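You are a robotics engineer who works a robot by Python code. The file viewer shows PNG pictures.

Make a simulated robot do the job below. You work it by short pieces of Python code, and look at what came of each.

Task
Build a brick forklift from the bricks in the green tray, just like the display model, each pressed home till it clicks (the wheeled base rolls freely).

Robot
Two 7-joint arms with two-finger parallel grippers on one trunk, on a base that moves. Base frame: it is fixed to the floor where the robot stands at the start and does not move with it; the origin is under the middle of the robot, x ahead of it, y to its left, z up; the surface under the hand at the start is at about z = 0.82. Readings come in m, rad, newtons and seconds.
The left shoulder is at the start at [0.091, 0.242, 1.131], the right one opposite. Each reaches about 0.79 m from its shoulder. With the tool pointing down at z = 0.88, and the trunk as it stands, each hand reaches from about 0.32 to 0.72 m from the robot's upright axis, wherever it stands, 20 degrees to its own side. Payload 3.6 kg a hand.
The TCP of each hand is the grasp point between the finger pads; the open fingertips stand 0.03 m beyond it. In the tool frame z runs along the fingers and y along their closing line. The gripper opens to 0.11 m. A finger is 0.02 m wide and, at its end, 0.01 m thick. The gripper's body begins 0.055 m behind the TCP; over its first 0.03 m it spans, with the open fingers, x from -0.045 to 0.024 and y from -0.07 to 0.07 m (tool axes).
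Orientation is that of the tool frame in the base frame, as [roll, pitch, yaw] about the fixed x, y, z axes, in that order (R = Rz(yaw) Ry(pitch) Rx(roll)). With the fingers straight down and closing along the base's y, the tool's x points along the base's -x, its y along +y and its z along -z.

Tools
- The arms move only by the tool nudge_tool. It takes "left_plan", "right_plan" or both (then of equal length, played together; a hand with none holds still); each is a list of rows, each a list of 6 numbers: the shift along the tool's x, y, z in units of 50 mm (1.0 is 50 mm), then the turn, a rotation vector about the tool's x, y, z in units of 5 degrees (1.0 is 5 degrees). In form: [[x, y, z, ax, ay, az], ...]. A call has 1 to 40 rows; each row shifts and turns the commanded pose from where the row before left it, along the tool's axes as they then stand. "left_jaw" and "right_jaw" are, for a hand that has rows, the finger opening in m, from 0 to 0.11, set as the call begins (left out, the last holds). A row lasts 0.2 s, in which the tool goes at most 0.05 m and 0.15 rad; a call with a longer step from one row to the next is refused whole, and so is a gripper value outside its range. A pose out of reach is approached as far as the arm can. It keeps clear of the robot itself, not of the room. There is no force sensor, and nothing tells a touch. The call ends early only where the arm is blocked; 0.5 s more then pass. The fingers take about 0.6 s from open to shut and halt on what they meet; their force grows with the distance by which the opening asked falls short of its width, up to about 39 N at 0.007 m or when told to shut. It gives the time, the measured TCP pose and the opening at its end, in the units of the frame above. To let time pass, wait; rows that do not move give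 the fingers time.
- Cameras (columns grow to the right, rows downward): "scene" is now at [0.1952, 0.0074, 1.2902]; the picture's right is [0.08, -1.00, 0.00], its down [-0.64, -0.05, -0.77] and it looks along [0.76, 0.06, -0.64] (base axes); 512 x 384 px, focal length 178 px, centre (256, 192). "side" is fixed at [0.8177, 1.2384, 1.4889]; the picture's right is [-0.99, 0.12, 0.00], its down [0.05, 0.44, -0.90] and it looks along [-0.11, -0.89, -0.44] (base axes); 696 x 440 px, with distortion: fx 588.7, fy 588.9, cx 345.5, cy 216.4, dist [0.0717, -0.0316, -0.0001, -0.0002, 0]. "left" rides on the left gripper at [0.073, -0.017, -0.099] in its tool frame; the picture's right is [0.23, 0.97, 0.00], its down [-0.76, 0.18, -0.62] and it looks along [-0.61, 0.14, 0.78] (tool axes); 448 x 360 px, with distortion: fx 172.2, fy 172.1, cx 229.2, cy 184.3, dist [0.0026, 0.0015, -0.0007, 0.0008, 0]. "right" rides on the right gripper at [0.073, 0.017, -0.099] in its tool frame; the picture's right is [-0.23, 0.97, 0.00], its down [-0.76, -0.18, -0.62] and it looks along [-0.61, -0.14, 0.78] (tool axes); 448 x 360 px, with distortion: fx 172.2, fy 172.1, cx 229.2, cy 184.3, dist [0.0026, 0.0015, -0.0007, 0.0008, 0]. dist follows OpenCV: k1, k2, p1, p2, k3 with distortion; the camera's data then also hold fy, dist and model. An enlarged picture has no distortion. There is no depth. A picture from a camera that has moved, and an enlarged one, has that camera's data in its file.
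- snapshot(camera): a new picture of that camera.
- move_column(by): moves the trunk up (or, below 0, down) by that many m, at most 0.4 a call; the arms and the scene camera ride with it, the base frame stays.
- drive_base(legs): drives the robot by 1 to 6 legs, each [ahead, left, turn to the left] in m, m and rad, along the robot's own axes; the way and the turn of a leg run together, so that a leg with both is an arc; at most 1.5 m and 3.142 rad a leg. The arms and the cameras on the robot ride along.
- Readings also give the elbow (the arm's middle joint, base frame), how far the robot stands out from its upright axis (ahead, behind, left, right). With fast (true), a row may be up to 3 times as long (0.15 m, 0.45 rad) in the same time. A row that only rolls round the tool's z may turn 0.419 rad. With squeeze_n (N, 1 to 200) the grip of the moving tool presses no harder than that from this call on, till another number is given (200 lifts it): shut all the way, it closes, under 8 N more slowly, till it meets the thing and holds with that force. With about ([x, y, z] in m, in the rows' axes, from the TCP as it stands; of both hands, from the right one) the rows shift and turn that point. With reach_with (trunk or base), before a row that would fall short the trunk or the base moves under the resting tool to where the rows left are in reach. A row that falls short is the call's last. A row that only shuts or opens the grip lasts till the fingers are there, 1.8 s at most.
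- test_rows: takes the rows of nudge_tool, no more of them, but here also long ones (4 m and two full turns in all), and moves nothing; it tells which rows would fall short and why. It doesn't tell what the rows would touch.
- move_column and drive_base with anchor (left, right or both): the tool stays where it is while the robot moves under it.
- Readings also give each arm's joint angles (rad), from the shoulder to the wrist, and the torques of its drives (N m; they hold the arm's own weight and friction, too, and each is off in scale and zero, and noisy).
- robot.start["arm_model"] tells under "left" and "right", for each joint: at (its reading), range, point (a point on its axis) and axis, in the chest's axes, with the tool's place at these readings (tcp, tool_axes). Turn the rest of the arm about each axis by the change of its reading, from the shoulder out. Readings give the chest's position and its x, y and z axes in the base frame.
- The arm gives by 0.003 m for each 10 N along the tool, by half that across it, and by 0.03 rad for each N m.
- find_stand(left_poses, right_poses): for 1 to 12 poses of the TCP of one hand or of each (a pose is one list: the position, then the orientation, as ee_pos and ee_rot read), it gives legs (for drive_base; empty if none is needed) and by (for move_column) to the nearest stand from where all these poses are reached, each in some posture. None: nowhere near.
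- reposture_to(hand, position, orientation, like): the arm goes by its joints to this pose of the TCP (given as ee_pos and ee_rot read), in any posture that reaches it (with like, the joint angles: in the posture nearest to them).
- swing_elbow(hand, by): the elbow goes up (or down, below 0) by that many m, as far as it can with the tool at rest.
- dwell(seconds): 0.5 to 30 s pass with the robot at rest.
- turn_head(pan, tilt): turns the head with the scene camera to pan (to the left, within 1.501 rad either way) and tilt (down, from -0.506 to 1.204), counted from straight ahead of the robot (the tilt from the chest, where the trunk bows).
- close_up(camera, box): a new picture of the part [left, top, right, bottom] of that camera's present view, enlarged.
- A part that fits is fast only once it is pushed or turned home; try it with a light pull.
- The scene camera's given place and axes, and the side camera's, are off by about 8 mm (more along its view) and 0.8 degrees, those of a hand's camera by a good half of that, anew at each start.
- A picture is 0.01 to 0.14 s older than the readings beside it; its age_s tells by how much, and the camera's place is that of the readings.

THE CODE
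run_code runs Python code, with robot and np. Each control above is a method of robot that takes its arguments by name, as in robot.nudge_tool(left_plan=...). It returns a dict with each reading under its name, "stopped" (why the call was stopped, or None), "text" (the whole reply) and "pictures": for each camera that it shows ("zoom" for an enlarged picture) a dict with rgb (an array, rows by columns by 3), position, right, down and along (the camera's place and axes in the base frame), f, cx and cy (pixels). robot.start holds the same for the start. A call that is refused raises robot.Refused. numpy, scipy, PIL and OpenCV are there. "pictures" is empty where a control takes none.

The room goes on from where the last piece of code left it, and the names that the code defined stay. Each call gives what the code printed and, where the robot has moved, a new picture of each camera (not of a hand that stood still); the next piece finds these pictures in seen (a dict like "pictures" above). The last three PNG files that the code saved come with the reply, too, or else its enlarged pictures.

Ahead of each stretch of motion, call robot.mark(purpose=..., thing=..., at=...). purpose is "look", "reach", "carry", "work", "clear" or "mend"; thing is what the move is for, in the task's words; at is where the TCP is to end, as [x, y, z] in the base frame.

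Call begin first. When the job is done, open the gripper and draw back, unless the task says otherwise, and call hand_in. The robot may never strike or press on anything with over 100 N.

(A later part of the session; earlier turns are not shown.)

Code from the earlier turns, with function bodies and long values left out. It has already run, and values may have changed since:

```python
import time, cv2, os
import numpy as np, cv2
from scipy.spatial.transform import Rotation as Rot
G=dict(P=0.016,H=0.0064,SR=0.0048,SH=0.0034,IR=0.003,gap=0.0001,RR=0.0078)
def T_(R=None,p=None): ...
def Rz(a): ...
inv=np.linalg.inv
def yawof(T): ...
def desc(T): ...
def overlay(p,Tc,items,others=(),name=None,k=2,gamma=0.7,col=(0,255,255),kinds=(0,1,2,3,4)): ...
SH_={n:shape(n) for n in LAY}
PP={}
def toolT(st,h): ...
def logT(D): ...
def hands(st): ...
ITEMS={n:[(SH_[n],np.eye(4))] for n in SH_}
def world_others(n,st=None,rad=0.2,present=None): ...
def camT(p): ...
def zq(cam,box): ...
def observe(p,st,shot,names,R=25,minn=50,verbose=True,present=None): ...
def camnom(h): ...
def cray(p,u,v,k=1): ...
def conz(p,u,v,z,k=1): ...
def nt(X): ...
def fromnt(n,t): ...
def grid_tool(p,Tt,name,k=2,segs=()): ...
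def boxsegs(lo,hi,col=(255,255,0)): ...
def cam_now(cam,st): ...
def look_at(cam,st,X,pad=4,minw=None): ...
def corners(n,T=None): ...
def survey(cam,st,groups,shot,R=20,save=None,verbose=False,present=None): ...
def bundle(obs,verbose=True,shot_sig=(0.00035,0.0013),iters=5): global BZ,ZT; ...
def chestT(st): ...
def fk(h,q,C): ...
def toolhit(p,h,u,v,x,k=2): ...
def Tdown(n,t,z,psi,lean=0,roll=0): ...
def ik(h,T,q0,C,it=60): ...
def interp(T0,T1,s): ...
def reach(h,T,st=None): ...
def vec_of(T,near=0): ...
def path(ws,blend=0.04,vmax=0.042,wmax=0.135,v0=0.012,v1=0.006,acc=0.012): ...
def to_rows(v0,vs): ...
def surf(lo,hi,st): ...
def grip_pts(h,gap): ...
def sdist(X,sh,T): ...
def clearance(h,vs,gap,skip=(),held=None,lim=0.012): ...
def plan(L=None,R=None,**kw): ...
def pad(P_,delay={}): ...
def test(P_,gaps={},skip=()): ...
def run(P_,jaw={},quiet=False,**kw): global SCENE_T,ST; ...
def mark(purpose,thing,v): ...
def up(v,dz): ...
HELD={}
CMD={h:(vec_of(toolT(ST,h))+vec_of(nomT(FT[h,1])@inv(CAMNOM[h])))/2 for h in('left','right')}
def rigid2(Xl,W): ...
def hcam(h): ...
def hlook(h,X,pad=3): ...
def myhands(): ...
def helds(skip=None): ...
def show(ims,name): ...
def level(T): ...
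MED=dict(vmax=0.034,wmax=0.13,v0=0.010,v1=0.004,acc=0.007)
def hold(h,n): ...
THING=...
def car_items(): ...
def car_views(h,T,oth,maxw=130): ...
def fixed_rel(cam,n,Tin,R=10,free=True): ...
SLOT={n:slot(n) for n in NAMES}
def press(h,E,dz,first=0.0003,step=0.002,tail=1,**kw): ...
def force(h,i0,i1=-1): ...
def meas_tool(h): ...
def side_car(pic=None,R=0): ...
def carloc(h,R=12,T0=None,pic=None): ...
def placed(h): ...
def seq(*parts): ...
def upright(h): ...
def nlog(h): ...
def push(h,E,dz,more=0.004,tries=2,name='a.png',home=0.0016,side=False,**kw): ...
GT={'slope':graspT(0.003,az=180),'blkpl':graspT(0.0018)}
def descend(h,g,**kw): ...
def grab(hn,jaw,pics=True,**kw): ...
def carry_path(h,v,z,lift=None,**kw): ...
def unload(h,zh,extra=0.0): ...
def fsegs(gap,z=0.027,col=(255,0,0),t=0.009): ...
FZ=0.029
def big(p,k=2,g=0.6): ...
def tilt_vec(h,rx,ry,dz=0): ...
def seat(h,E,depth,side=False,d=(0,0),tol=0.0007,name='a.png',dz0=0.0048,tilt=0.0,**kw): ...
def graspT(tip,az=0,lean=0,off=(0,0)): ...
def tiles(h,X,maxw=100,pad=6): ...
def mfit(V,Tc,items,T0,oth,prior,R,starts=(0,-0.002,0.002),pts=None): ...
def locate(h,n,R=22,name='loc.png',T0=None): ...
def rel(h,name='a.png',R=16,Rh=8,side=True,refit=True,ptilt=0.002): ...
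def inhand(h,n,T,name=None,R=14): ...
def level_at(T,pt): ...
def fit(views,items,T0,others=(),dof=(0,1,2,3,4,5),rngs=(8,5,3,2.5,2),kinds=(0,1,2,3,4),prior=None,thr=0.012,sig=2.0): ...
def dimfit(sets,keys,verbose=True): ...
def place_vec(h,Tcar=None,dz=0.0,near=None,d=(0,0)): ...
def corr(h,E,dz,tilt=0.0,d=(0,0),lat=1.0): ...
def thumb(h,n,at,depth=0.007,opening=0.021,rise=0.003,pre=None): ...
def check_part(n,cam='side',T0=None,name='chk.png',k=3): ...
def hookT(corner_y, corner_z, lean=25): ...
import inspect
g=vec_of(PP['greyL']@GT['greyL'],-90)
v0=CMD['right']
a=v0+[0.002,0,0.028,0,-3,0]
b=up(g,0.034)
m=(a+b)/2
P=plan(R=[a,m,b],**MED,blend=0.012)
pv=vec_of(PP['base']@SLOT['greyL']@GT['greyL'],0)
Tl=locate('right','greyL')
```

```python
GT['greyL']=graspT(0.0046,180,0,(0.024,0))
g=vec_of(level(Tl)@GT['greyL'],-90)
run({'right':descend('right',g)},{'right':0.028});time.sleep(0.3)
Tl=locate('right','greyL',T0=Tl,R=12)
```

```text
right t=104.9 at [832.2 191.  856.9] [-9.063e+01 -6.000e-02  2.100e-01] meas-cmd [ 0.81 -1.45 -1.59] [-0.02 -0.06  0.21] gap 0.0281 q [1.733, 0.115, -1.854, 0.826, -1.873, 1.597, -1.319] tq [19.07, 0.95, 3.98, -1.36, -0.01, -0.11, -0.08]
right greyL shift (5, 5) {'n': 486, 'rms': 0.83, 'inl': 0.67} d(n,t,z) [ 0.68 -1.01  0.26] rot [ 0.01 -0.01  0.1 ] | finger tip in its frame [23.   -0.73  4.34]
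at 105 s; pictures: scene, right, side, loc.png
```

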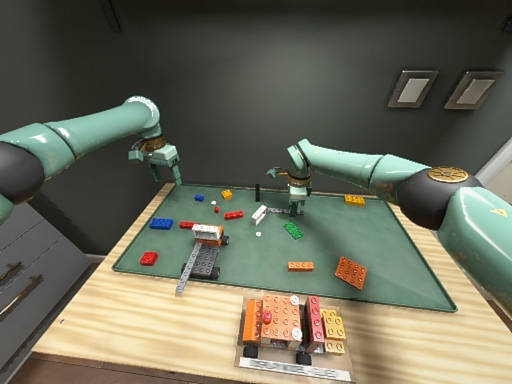

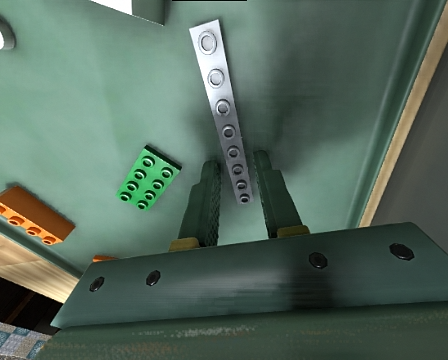

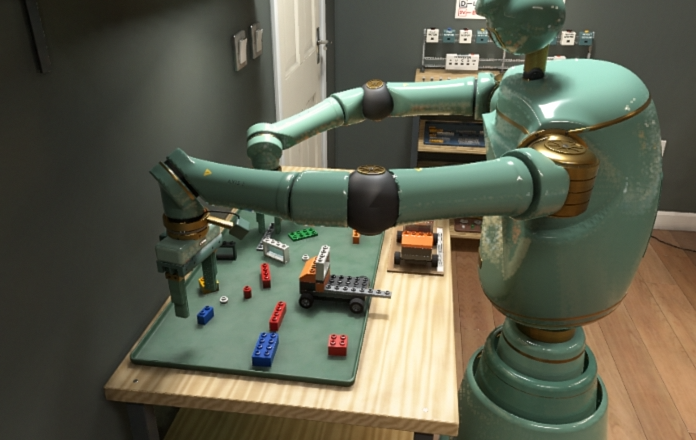

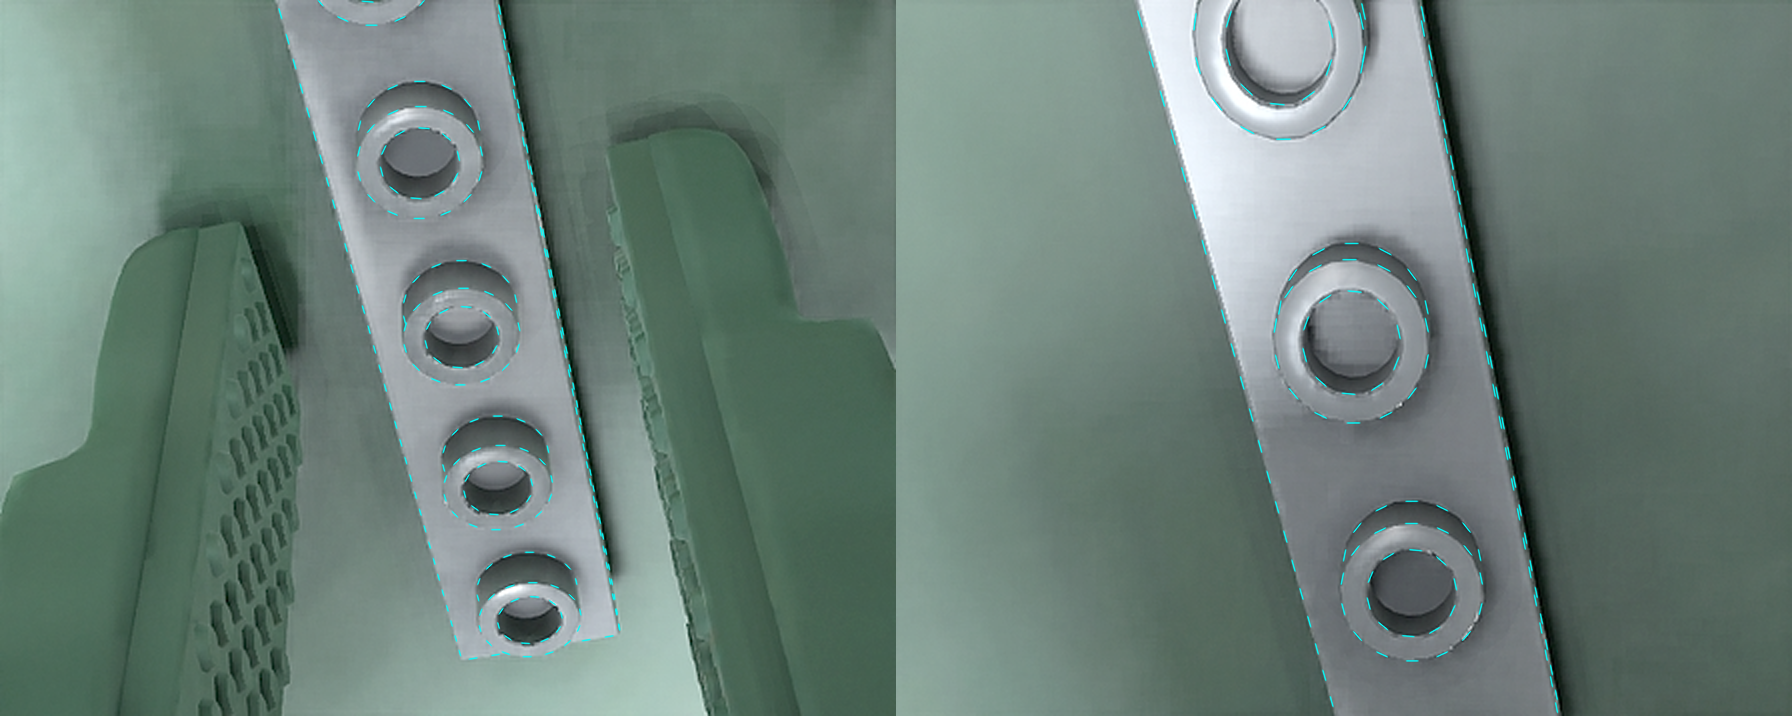

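```python
grab({'right':('greyL',Tl)},{'right':0.0})
upright('right')
v=place_vec('right',dz=0.010,near=0,d=(0.005,0));print(v)
P={'right':carry_path('right',v,0.955)}
test(P)
```

```text
right t=105.6 at [831.6 190.1 859.4] [-9.063e+01 -6.000e-02  2.600e-01] meas-cmd [ 0.2  -2.33  0.91] [-0.02 -0.06  0.26] gap 0.0146 q [1.731, 0.115, -1.854, 0.822, -1.873, 1.597, -1.321] tq [19.06, 1.08, 3.98, -0.96, 0.03, -0.02, -0.08]
in hand right greyL (-7, 4) {'n': 395, 'rms': 1.02, 'inl': 0.55} p(mm)=[23.29 -0.52 32.16] rpy=[1.7998e+02 1.1000e-01 1.7966e+02] tip above its foot 3.1
[ 0.6082237   0.41446811  0.89839189 -2.34799901 -0.         -0.        ]
rows 19 every row is in reach
 clear right {'ww2': (10.3, 'held', 0.0), 'base': (-2.2, 'held', 14.5)}
at 106 s; pictures: scene, right, side, g_right.png
```

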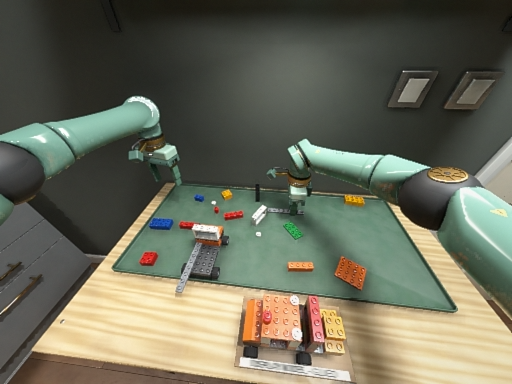

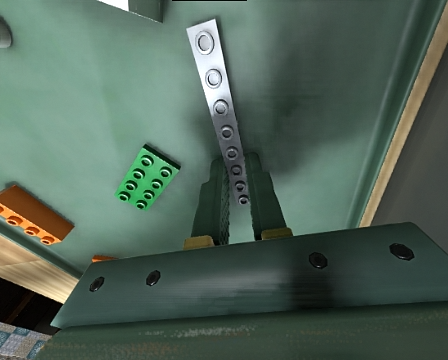

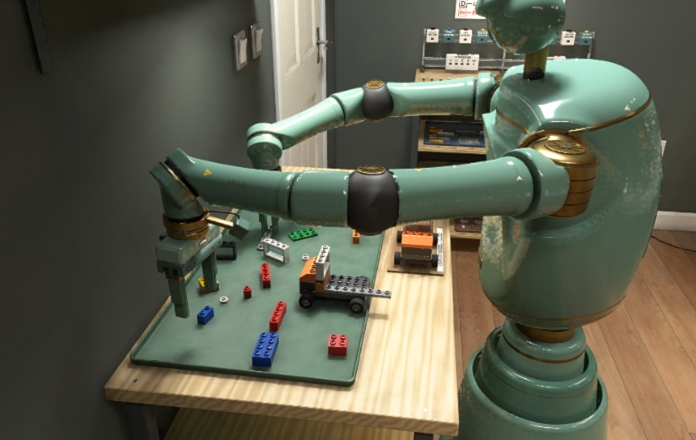

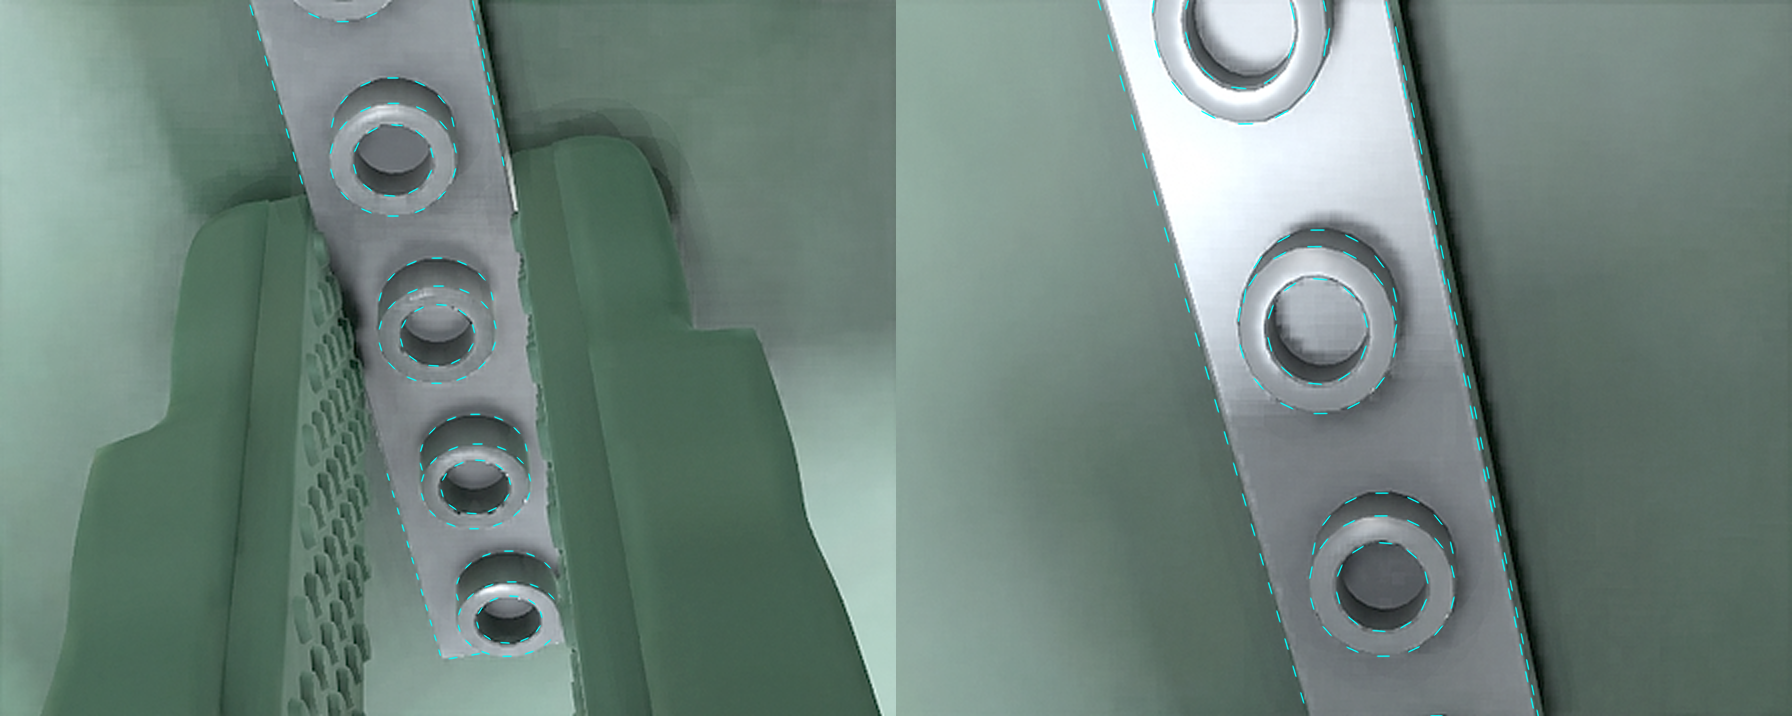

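```python
def inhand_free(h,name='g.png',pt=0.05):
    n,Th=HELD[h];Tt=Tdown(*CMD[h]);T=Tt@Th;V=tiles(h,corners(n,T),pad=7);Tc=hcam(h);oth=myhands()
    T1,info,sh=mfit(V,Tc,ITEMS[n],T,oth,[0.001]*3+[pt,pt,0.02],0,starts=(0,))
    print('free fit',n,info,desc(inv(Tt)@T1),'tilt in own frame',np.round(np.degrees(logT(inv(level(T1))@T1)[3:5]),2),'tip above foot %.1f'%((inv(T1)@Tt@[0,0,FZ,1])[2]*1000))
    if name: show([overlay(p,Tc,[(SH_[n],T1)],oth,k=2) for p in V[:2]],name)
    return inv(Tt)@T1
Th=inhand_free('right')
```

```text
free fit greyL {'n': 382, 'rms': 0.95, 'inl': 0.57} p(mm)=[23.26 -0.64 32.19] rpy=[179.33   0.27 179.65] tilt in own frame [-0.67 -0.27] tip above foot 3.1
at 106 s; pictures: g.png
```

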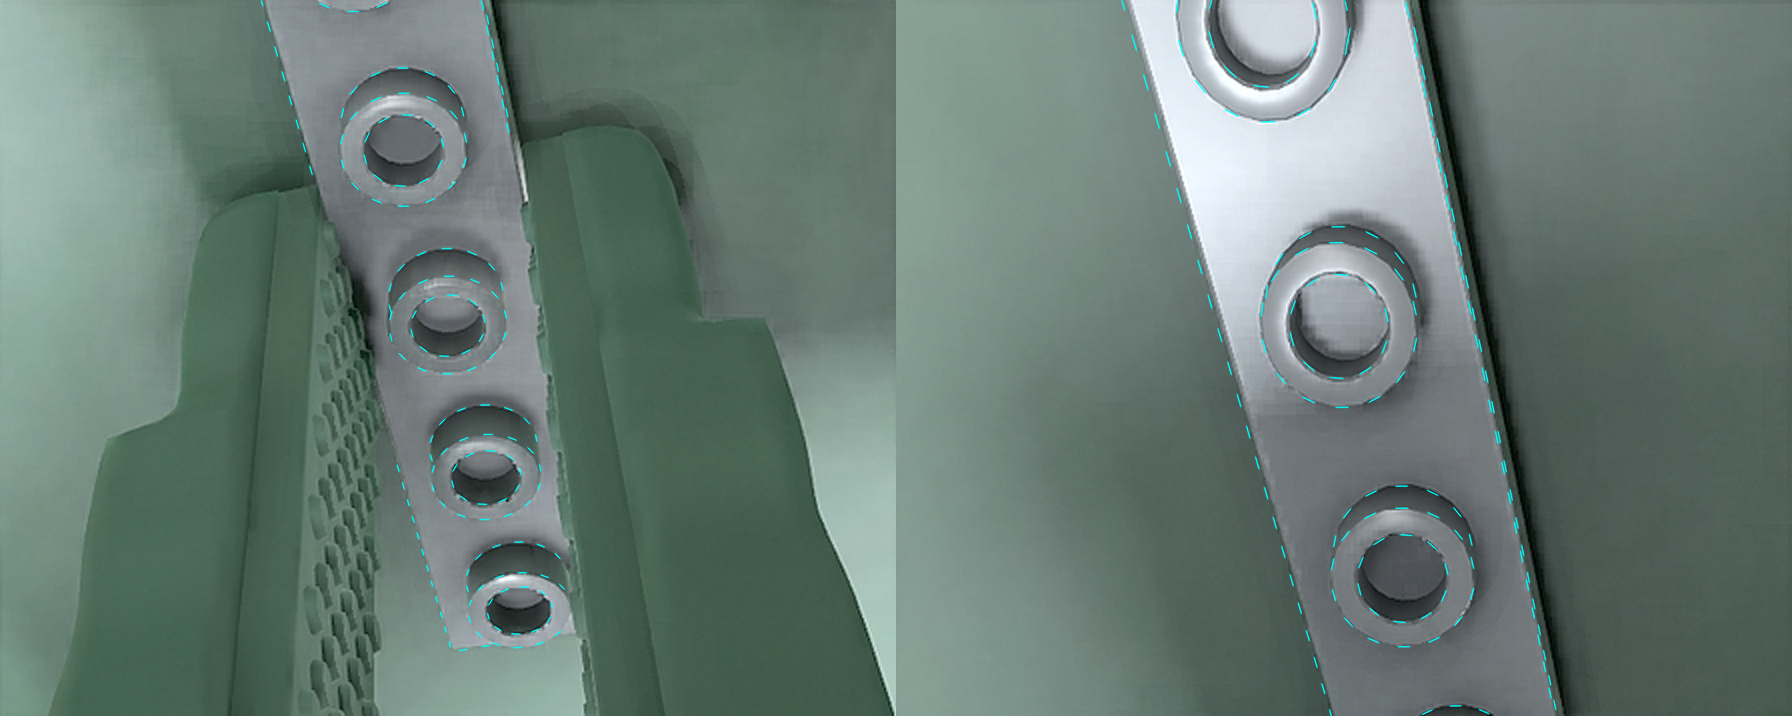

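```python
def inhand_free(h,name='g.png',pt=0.05,rolls=(0,),ax=0):
    n,Th=HELD[h];Tt=Tdown(*CMD[h]);T=Tt@Th;V=tiles(h,corners(n,T),pad=7);Tc=hcam(h);oth=myhands();best=None
    zt=SH_[n].dims[2]*G['H']+G['SH']
    for r in rolls:
        D=T_(None,[0,0,zt])@T_(Rot.from_rotvec(np.eye(3)[ax]*np.radians(r)).as_matrix(),[0,0,0])@T_(None,[0,0,-zt])
        T1,info,sh=mfit(V,Tc,ITEMS[n],T@D,oth,[0.001]*3+[pt,pt,0.02],0,starts=(0,))
        print(r,info,desc(inv(Tt)@T1),'tilt',np.round(np.degrees(logT(inv(level(T1))@T1)[3:5]),2),'tip above foot %.1f'%((inv(T1)@Tt@[0,0,FZ,1])[2]*1000))
        if best is None or info['inl']>best[1]['inl']: best=(T1,info)
    T1=best[0]
    if name: show([overlay(p,Tc,[(SH_[n],T1)],oth,k=2) for p in V[:2]],name)
    return inv(Tt)@T1
Th=inhand_free('right',rolls=(-9,-6,-3,0,3,6,9))
```

```text
-9 {'n': 383, 'rms': 0.95, 'inl': 0.58} p(mm)=[23.3  -0.68 32.13] rpy=[178.98   0.22 179.67] tilt [-1.02 -0.22] tip above foot 3.0
-6 {'n': 405, 'rms': 0.74, 'inl': 0.75} p(mm)=[23.28 -0.12 32.16] rpy=[-177.35    0.34  179.71] tilt [ 2.65 -0.34] tip above foot 3.0
-3 {'n': 384, 'rms': 1.01, 'inl': 0.58} p(mm)=[23.21 -0.71 32.31] rpy=[178.6    0.38 179.73] tilt [-1.4  -0.38] tip above foot 3.2
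0 {'n': 404, 'rms': 0.74, 'inl': 0.73} p(mm)=[23.23 -0.11 32.25] rpy=[-177.25    0.39  179.7 ] tilt [ 2.75 -0.39] tip above foot 3.1
3 {'n': 404, 'rms': 0.74, 'inl': 0.75} p(mm)=[23.27 -0.1  32.2 ] rpy=[-177.2     0.36  179.7 ] tilt [ 2.8  -0.36] tip above foot 3.0
6 {'n': 405, 'rms': 0.74, 'inl': 0.75} p(mm)=[23.28 -0.1  32.17] rpy=[-177.16    0.36  179.7 ] tilt [ 2.84 -0.36] tip above foot 3.0
9 {'n': 409, 'rms': 1.05, 'inl': 0.5} p(mm)=[23.32  0.32 32.05] rpy=[-174.73    0.23  179.71] tilt [ 5.27 -0.23] tip above foot 3.0
at 106 s; pictures: g.png
```

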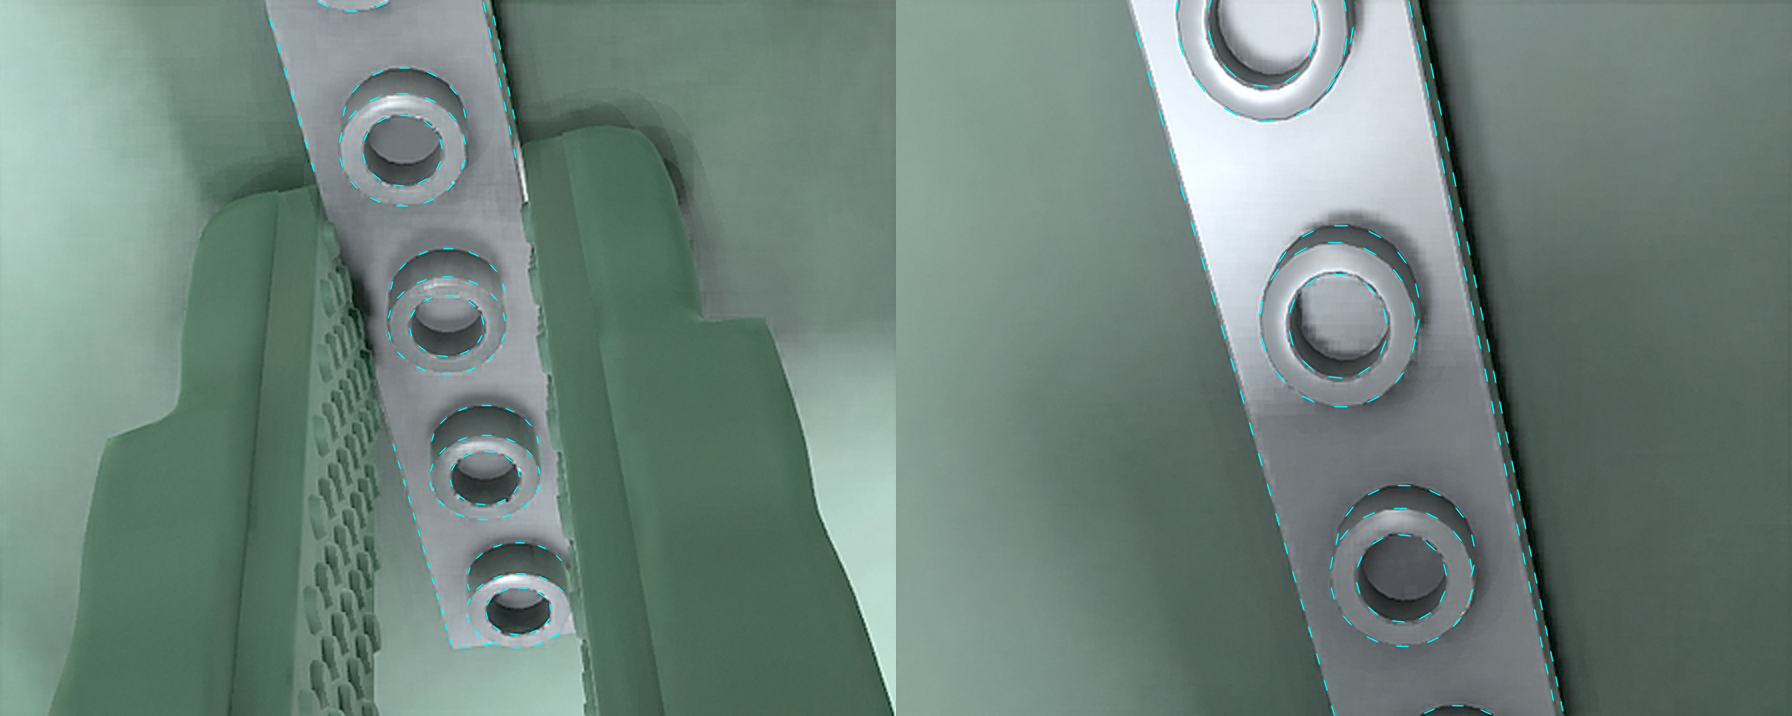

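```python
Tt=Tdown(*CMD['right']);HELD['right']=('greyL',inv(Tt)@level(Tt@Th))
v=place_vec('right',dz=0.010,near=0,d=(0.005,0));print(v)
a=CMD['right'].copy();a[2]=0.945
m=np.array([0.66,0.33,0.962,-25,0,0]);b=v.copy();b[2]=0.945;b[0]-=0.006
P={'right':path([CMD['right'],a,m,b,v],**MED,blend=0.03)}
ok=test(P);print(clearance('right',P['right'],0.015,held=HELD['right'],lim=0.025))
```

```text
[ 0.60819854  0.41408216  0.89839797 -2.29856519 -0.         -0.        ]
rows 19 every row is in reach
 clear right {'ww2': (10.7, 'held', 0.0), 'base': (1.0, 'held', 14.5)}
{'tray': (18.1, 'finger', 0.0), 'ww2': (10.7, 'held', 0.0), 'base': (1.0, 'held', 14.5)}
at 106 s; pictures: scene, side
```

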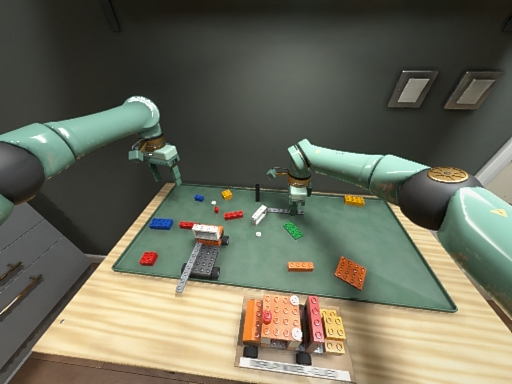

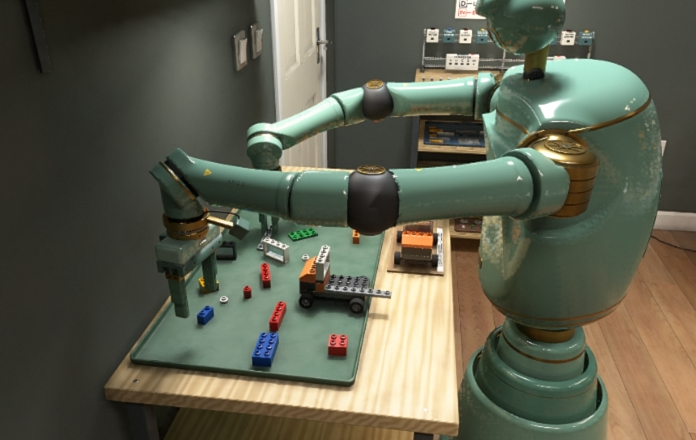

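```python
m=np.array([0.64,0.335,0.962,-18,0,0]);b=v.copy();b[2]=0.945;b[0]-=0.010;b[1]-=0.012
P={'right':path([CMD['right'],a,m,b,v],**MED,blend=0.028)}
ok=test(P);c=clearance('right',P['right'],0.015,held=HELD['right'],lim=0.025);print(c)
if ok and min(x[0] for x in c.values())>4:
    mark('carry',THING['greyL'],place_vec('right',near=0))
    run(P);time.sleep(0.3)
    E=rel('right',ptilt=0.002)
```

```text
rows 19 every row is in reach
 clear right {'ww2': (10.7, 'held', 0.0), 'base': (5.5, 'held', 18.0)}
{'tray': (18.4, 'finger', 0.0), 'ww2': (10.7, 'held', 0.0), 'base': (5.5, 'held', 18.0)}
right t=110.1 at [608.1 412.3 896.3] [-2.22 -0.17 -0.15] meas-cmd [-0.05 -1.8  -2.1 ] [ 0.08 -0.17 -0.15] gap 0.0146 q [1.887, -0.222, -1.829, 1.377, -1.861, 1.566, -1.983] tq [13.69, 1.41, 5.5, -1.1, 0.06, -0.07, -0.09]
 car in right (-3, -2) {'n': 749, 'rms': 0.66, 'inl': 0.76} vs map: d [ 2.31 -0.16  1.75] rot [0.14 0.41 0.09]
 held greyL (-3, 1) {'n': 397, 'rms': 0.96, 'inl': 0.57} moved in the grip [-0.07 -0.36  0.17] [ 0.02 -0.06 -0.06] tip above its foot 3.0
 => hand cam: part - slot (mm) [-2.74 -0.46  8.72] rot (deg) [ 0.17  0.34 -0.15]
 => side cam: part - slot (mm) [-2.78 -0.46  8.83] rot [ 0.17  0.17 -0.18] 0.83 346 | car vs map [ 0.07 -0.5   0.33] [-0.07  0.13  0.14] 0.78
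at 110 s; pictures: scene, right, side, a.png
```

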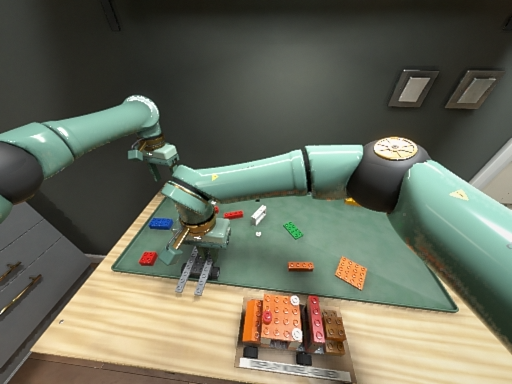

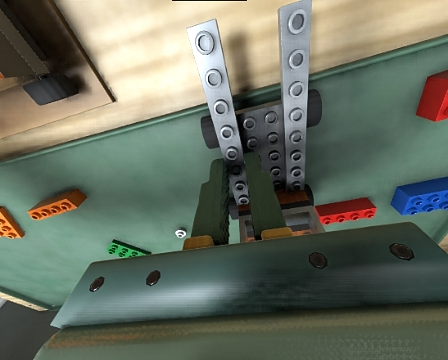

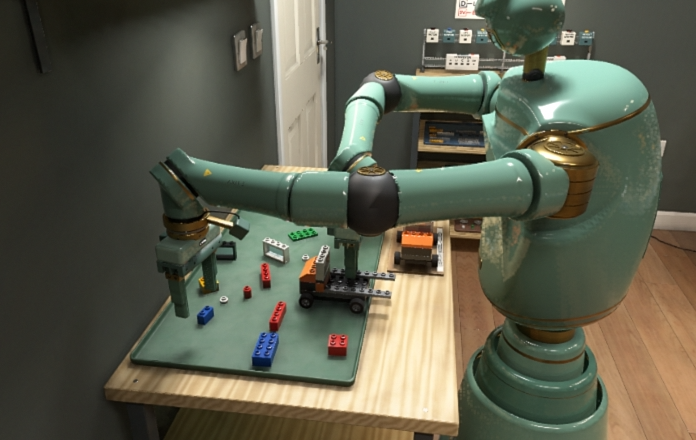

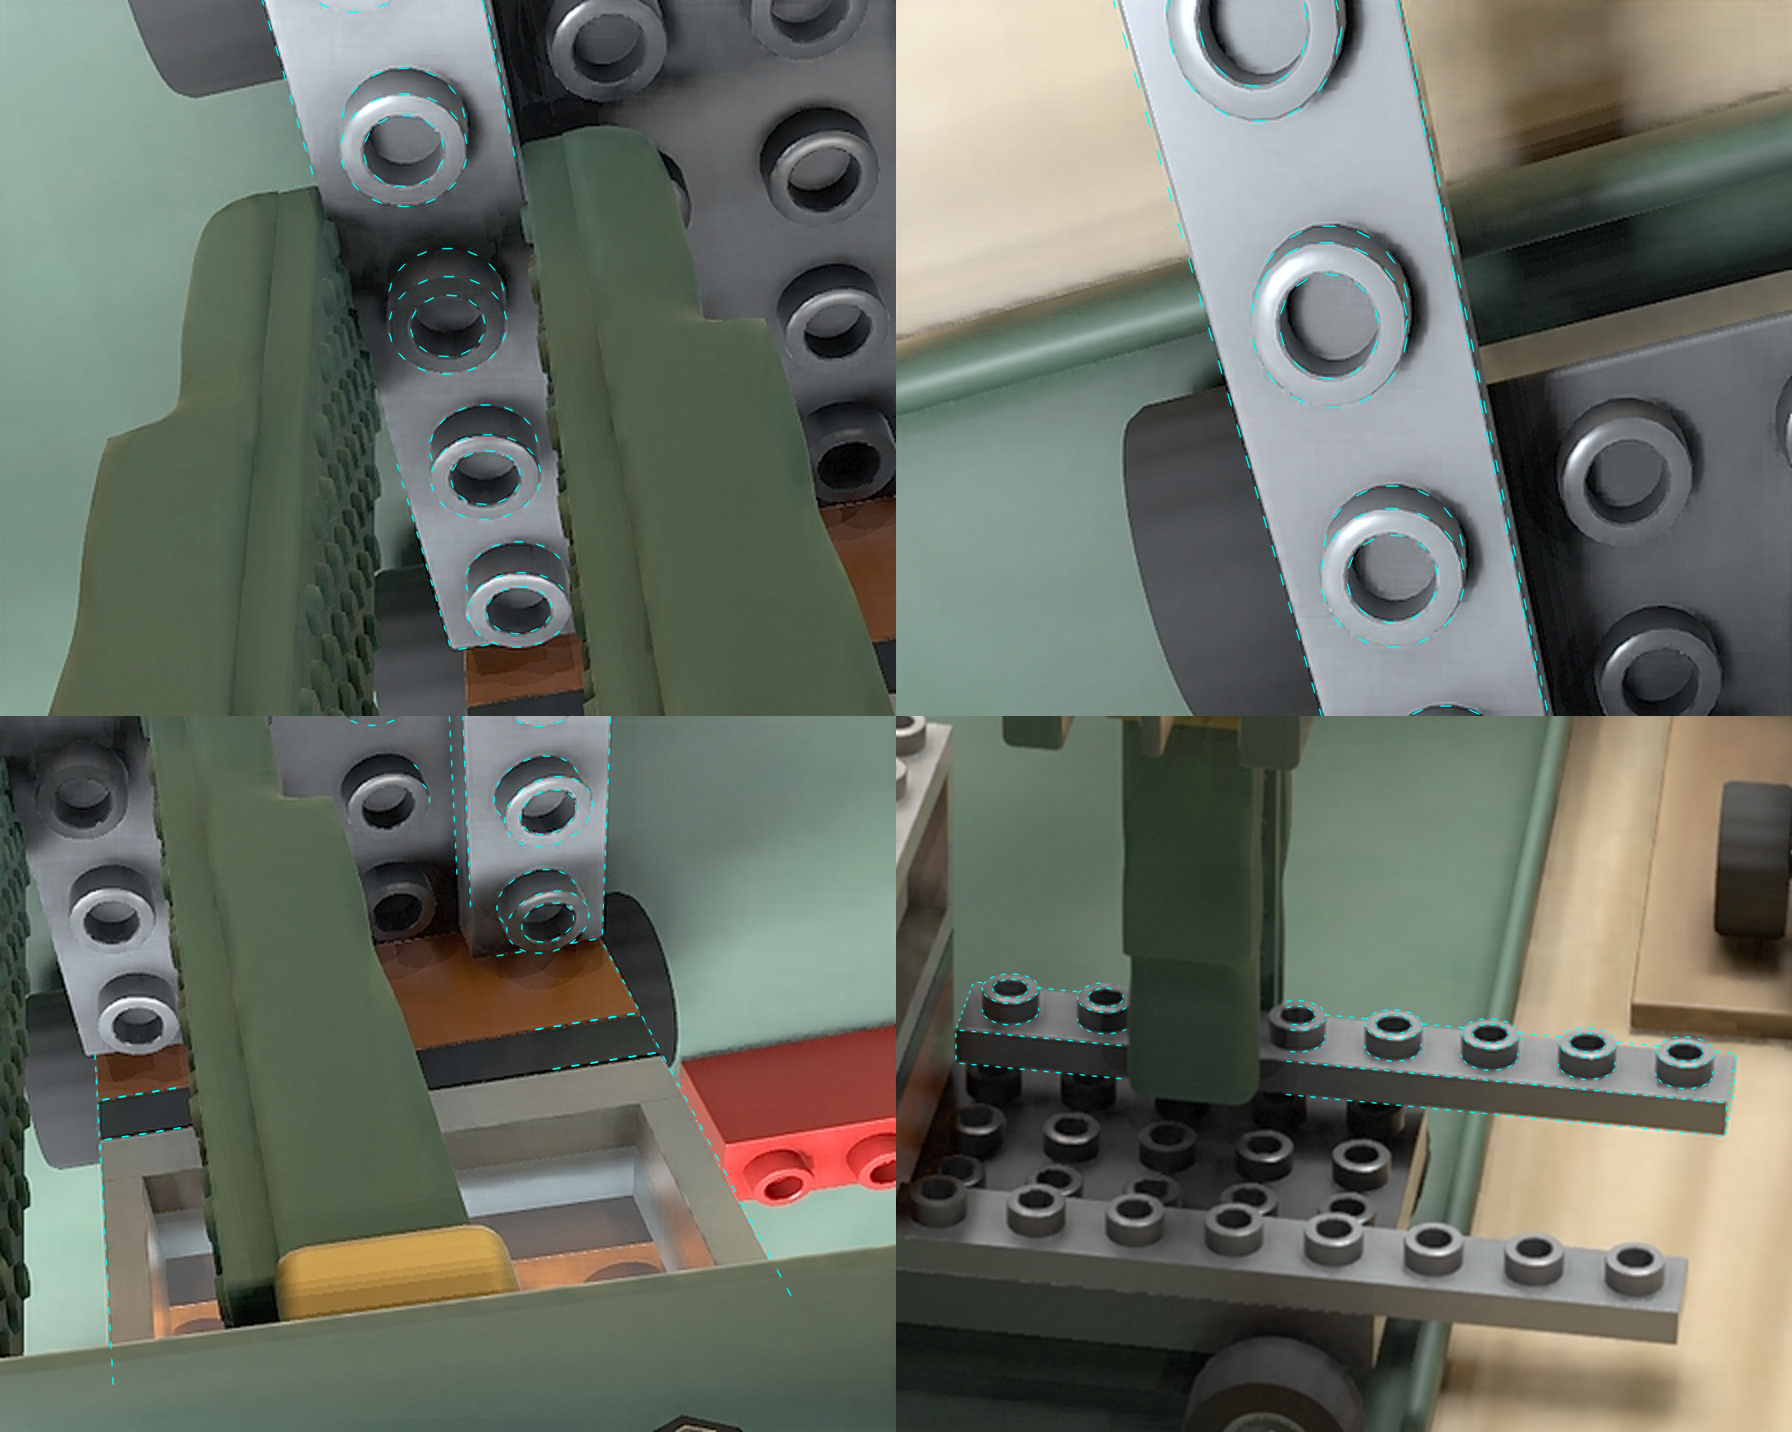

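```python
E,zh=seat('right',E,-0.0045,side=True,d=(0,-0.0003),home=0.002,tries=0)
```

```text
car in right (-9, 2) {'n': 732, 'rms': 0.67, 'inl': 0.75} vs map: d [ 2.49 -0.16  1.02] rot [0.04 0.4  0.12]
 held greyL 0 {'n': 398, 'rms': 0.95, 'inl': 0.59} moved in the grip [ 0.01  0.01 -0.02] [ 0.02 -0.04  0.  ] tip above its foot 3.0
 => hand cam: part - slot (mm) [-0.12 -0.26  5.54] rot (deg) [ 0.08  0.3  -0.04]
 => side cam: part - slot (mm) [-0.14 -0.26  5.58] rot [ 0.09  0.19 -0.06] 0.82 341 | car vs map [ 0.06 -0.53  0.33] [-0.07  0.13  0.15] 0.79
right t=112.5 at [610.9 412.9 889.5] [-2.22 -0.29 -0.49] meas-cmd [ 0.13 -1.31  5.06] [-0.09 -0.29 -0.49] gap 0.0146 q [1.869, -0.222, -1.84, 1.367, -1.868, 1.548, -1.984] tq [9.3, 1.73, 1.32, -0.51, 0.1, 0.25, -0.04]
force [ 0.2  2.3 13.3] cmd dz -4.5
 car in right (0, 0) {'n': 727, 'rms': 0.66, 'inl': 0.75} vs map: d [ 2.55 -0.13 -5.13] rot [0.56 0.31 0.07]
 held greyL (0, 0) {'n': 398, 'rms': 0.94, 'inl': 0.58} moved in the grip [ 0.01  0.01 -0.02] [ 0.02 -0.03 -0.01] tip above its foot 3.0
 => hand cam: part - slot (mm) [ 0.02 -0.3   1.33] rot (deg) [0.63 0.18 0.02]
 => side cam: part - slot (mm) [-0.03 -0.31  1.46] rot [0.63 0.1  0.01] 0.8 336 | car vs map [ 0.77 -0.52  0.33] [-0.06  0.12  0.12] 0.8
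at 113 s; pictures: scene, right, side, a.png
```

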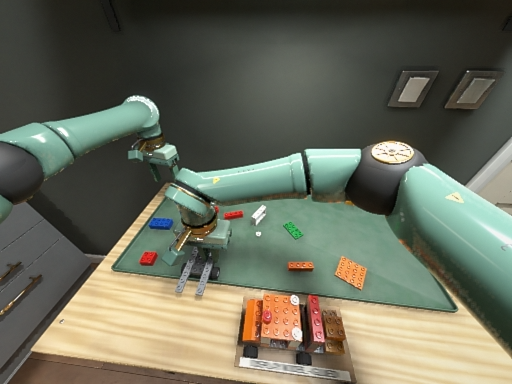

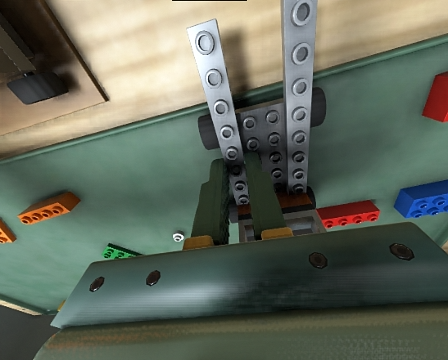

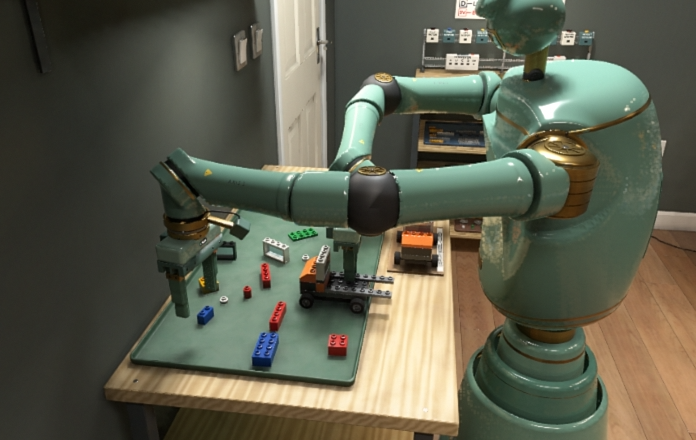

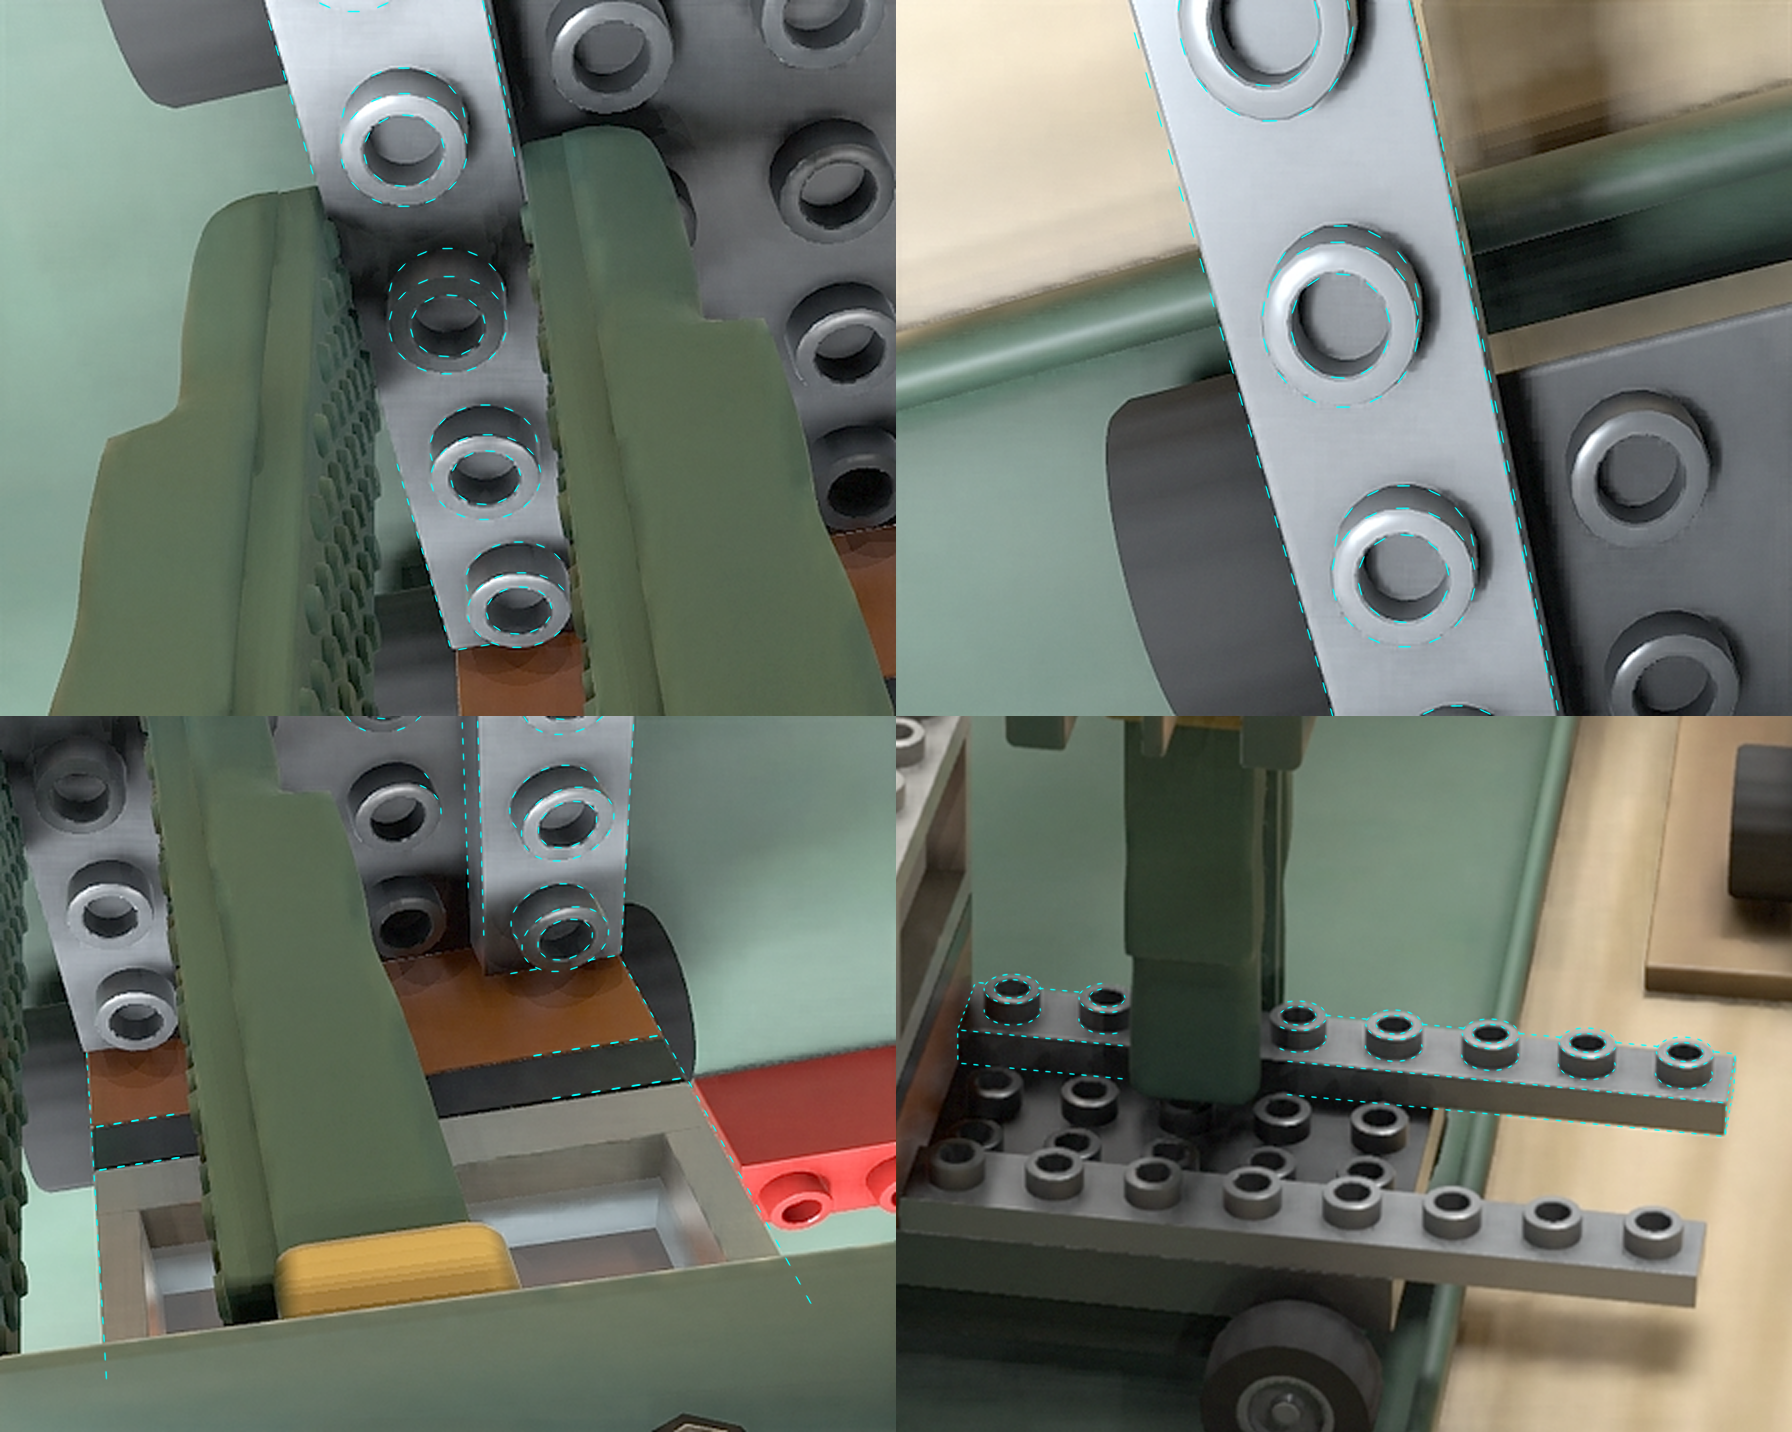

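```python
unload('right',zh,0.0016);time.sleep(0.2)
carloc('right');
placed('right')
tv=thumb('right','greyL',(0.024,0.024));print(tv,CMD['right'])
mark('work',THING['greyL'],tv)
hv=up(tv,0.0045)
run({'right':[CMD['right'],up(CMD['right'],0.004),hv]},{'right':0.021},quiet=True)
run({'right':[hv]},{'right':0.0},quiet=True)
i0=nlog('right')
run({'right':[up(tv,0.001),up(tv,-0.002),up(tv,-0.005),up(tv,-0.0075),up(tv,-0.0075)]})
print(force('right',i0))
check_part('greyL','side')
```

```text
car in right (-3, 1) {'n': 737, 'rms': 0.67, 'inl': 0.74} vs map: d [ 2.54 -0.14  0.91] rot [0.4  0.3  0.07]
[ 0.61135177  0.41415493  0.89673865 -2.13406898  0.          0.        ] [ 0.61075432  0.4141793   0.89053929 -2.13406898 -0.         -0.        ]
right t=116.6 at [611.6 413.9 896. ] [-2.16 -0.06 -0.44] meas-cmd [ 0.21 -0.29  6.76] [-0.03 -0.06 -0.44] gap 0.0002 q [1.883, -0.223, -1.834, 1.361, -1.857, 1.557, -1.993] tq [8.22, 1.77, 0.12, -0.26, 0.03, 0.12, -0.05]
[ 0.4  3.  16.4]
 greyL in side cam: proud by 0.05 mm, tilt [-0.14  0.17] {'n': 334, 'rms': 0.46, 'inl': 0.86}
at 117 s; pictures: scene, right, side, chk.png
```

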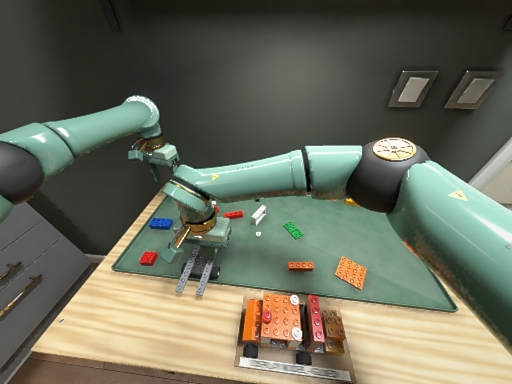

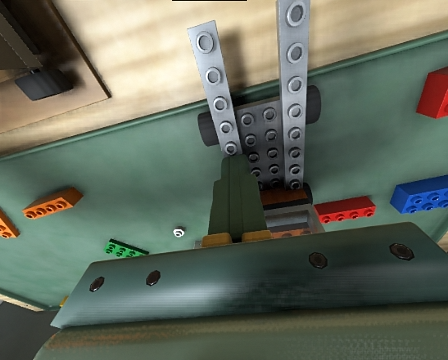

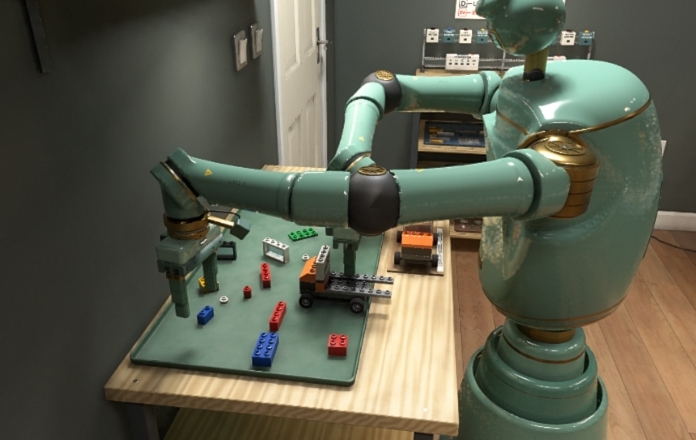

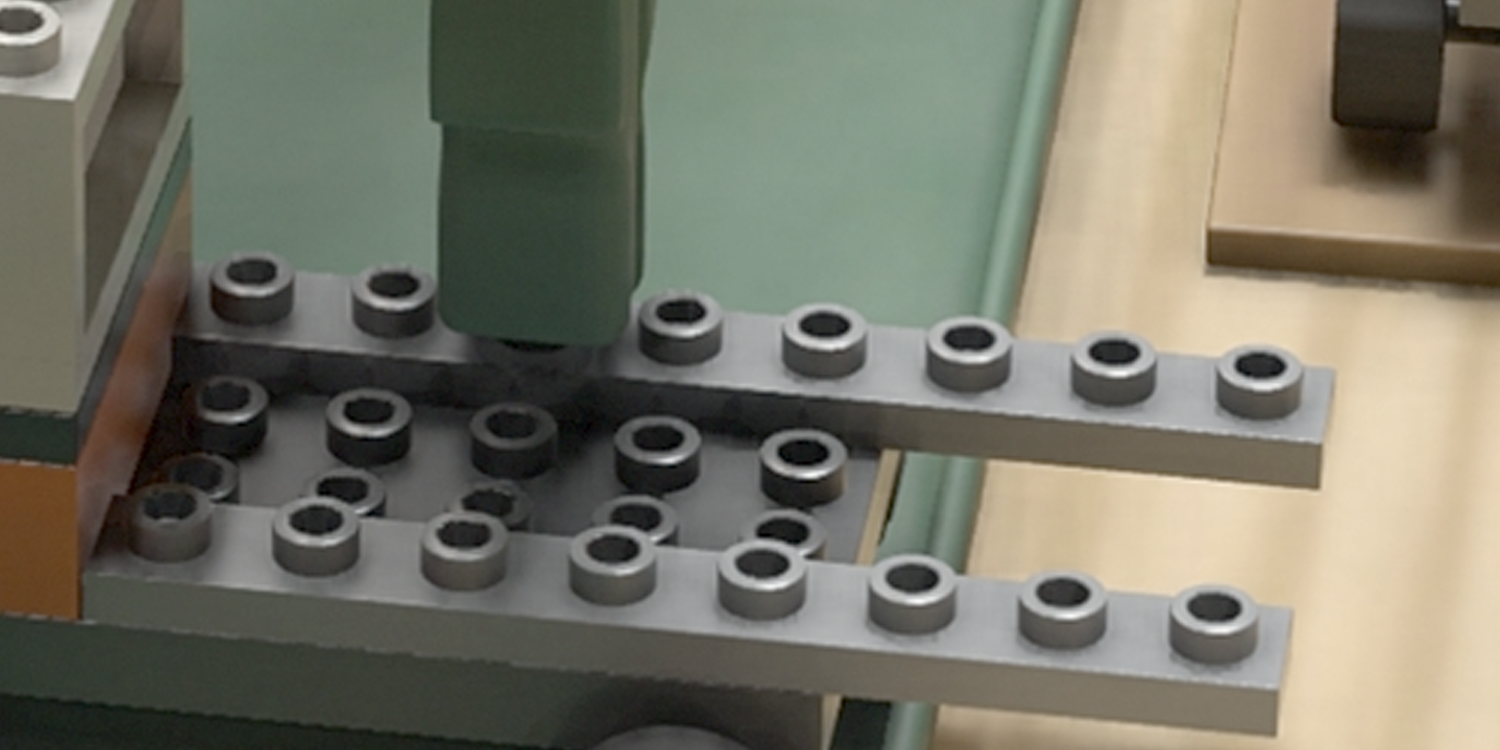

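```python
side_car()
def try_grasp(h,n,GTn,near,gap,nearp=None,gapp=None):
    g=vec_of(PP[n]@GTn,near);print(n,'grasp',np.round(g,4),reach(h,Tdown(*g)),clearance(h,[g],gap,lim=0.02))
    pv=vec_of(PP['base']@SLOT[n]@GTn,near if nearp is None else nearp);print('   place',np.round(pv,4),reach(h,Tdown(*pv)),clearance(h,[pv],gapp or gap-0.013,lim=0.02,skip=(n,)))
    return g,pv
GT['green']=graspT(0.0045,90,0);gR,pR=try_grasp('right','green',GT['green'],-54,0.078,-90,0.0625)
GT['blue12']=graspT(0.0122,0,0,(0.004,0));gL,pL=try_grasp('left','blue12',GT['blue12'],-13,0.045,0,0.0305)
```

```text
car by side cam: moved [0.09 0.5 ] 0.08 {'n': 1701, 'rms': 0.59, 'inl': 0.8} at [0.639 0.437 0.856]
green grasp [  0.753    0.1932   0.8577 125.9332  -0.      -0.    ] err 0.182 q=[ 2.36 -0.04 -2.57  1.96 -2.12  0.27 -3.  ] elbow z 1.28 {'tray': (4.5, 'finger', 0.0), 'green': (7.3, 'finger', 0.0)}
   place [ 0.6066  0.4376  0.8897 88.0755 -0.     -0.    ] err 0.120 q=[ 2.09 -0.23 -2.03  1.49 -1.74  1.16 -3.  ] elbow z 1.24 {'base': (0.3, 'finger', 0.0)}
blue12 grasp [  0.8612   0.5417   0.8654 -13.1203  -0.      -0.    ] err 0.000 q=[ 1.68  0.33 -1.69  0.63  2.15 -1.7   0.57] elbow z 1.10 {'tray': (12.2, 'finger', 0.0), 'blue12': (6.8, 'finger', 0.0)}
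   place [ 0.6426  0.4364  0.8974 -1.9245 -0.     -0.    ] err 0.000 q=[ 1.89  0.69 -1.86  1.99  2.05 -1.6   1.71] elbow z 1.15 {'base': (1.6, 'finger', 0.0)}
at 117 s; pictures: 491_zoom.png
```

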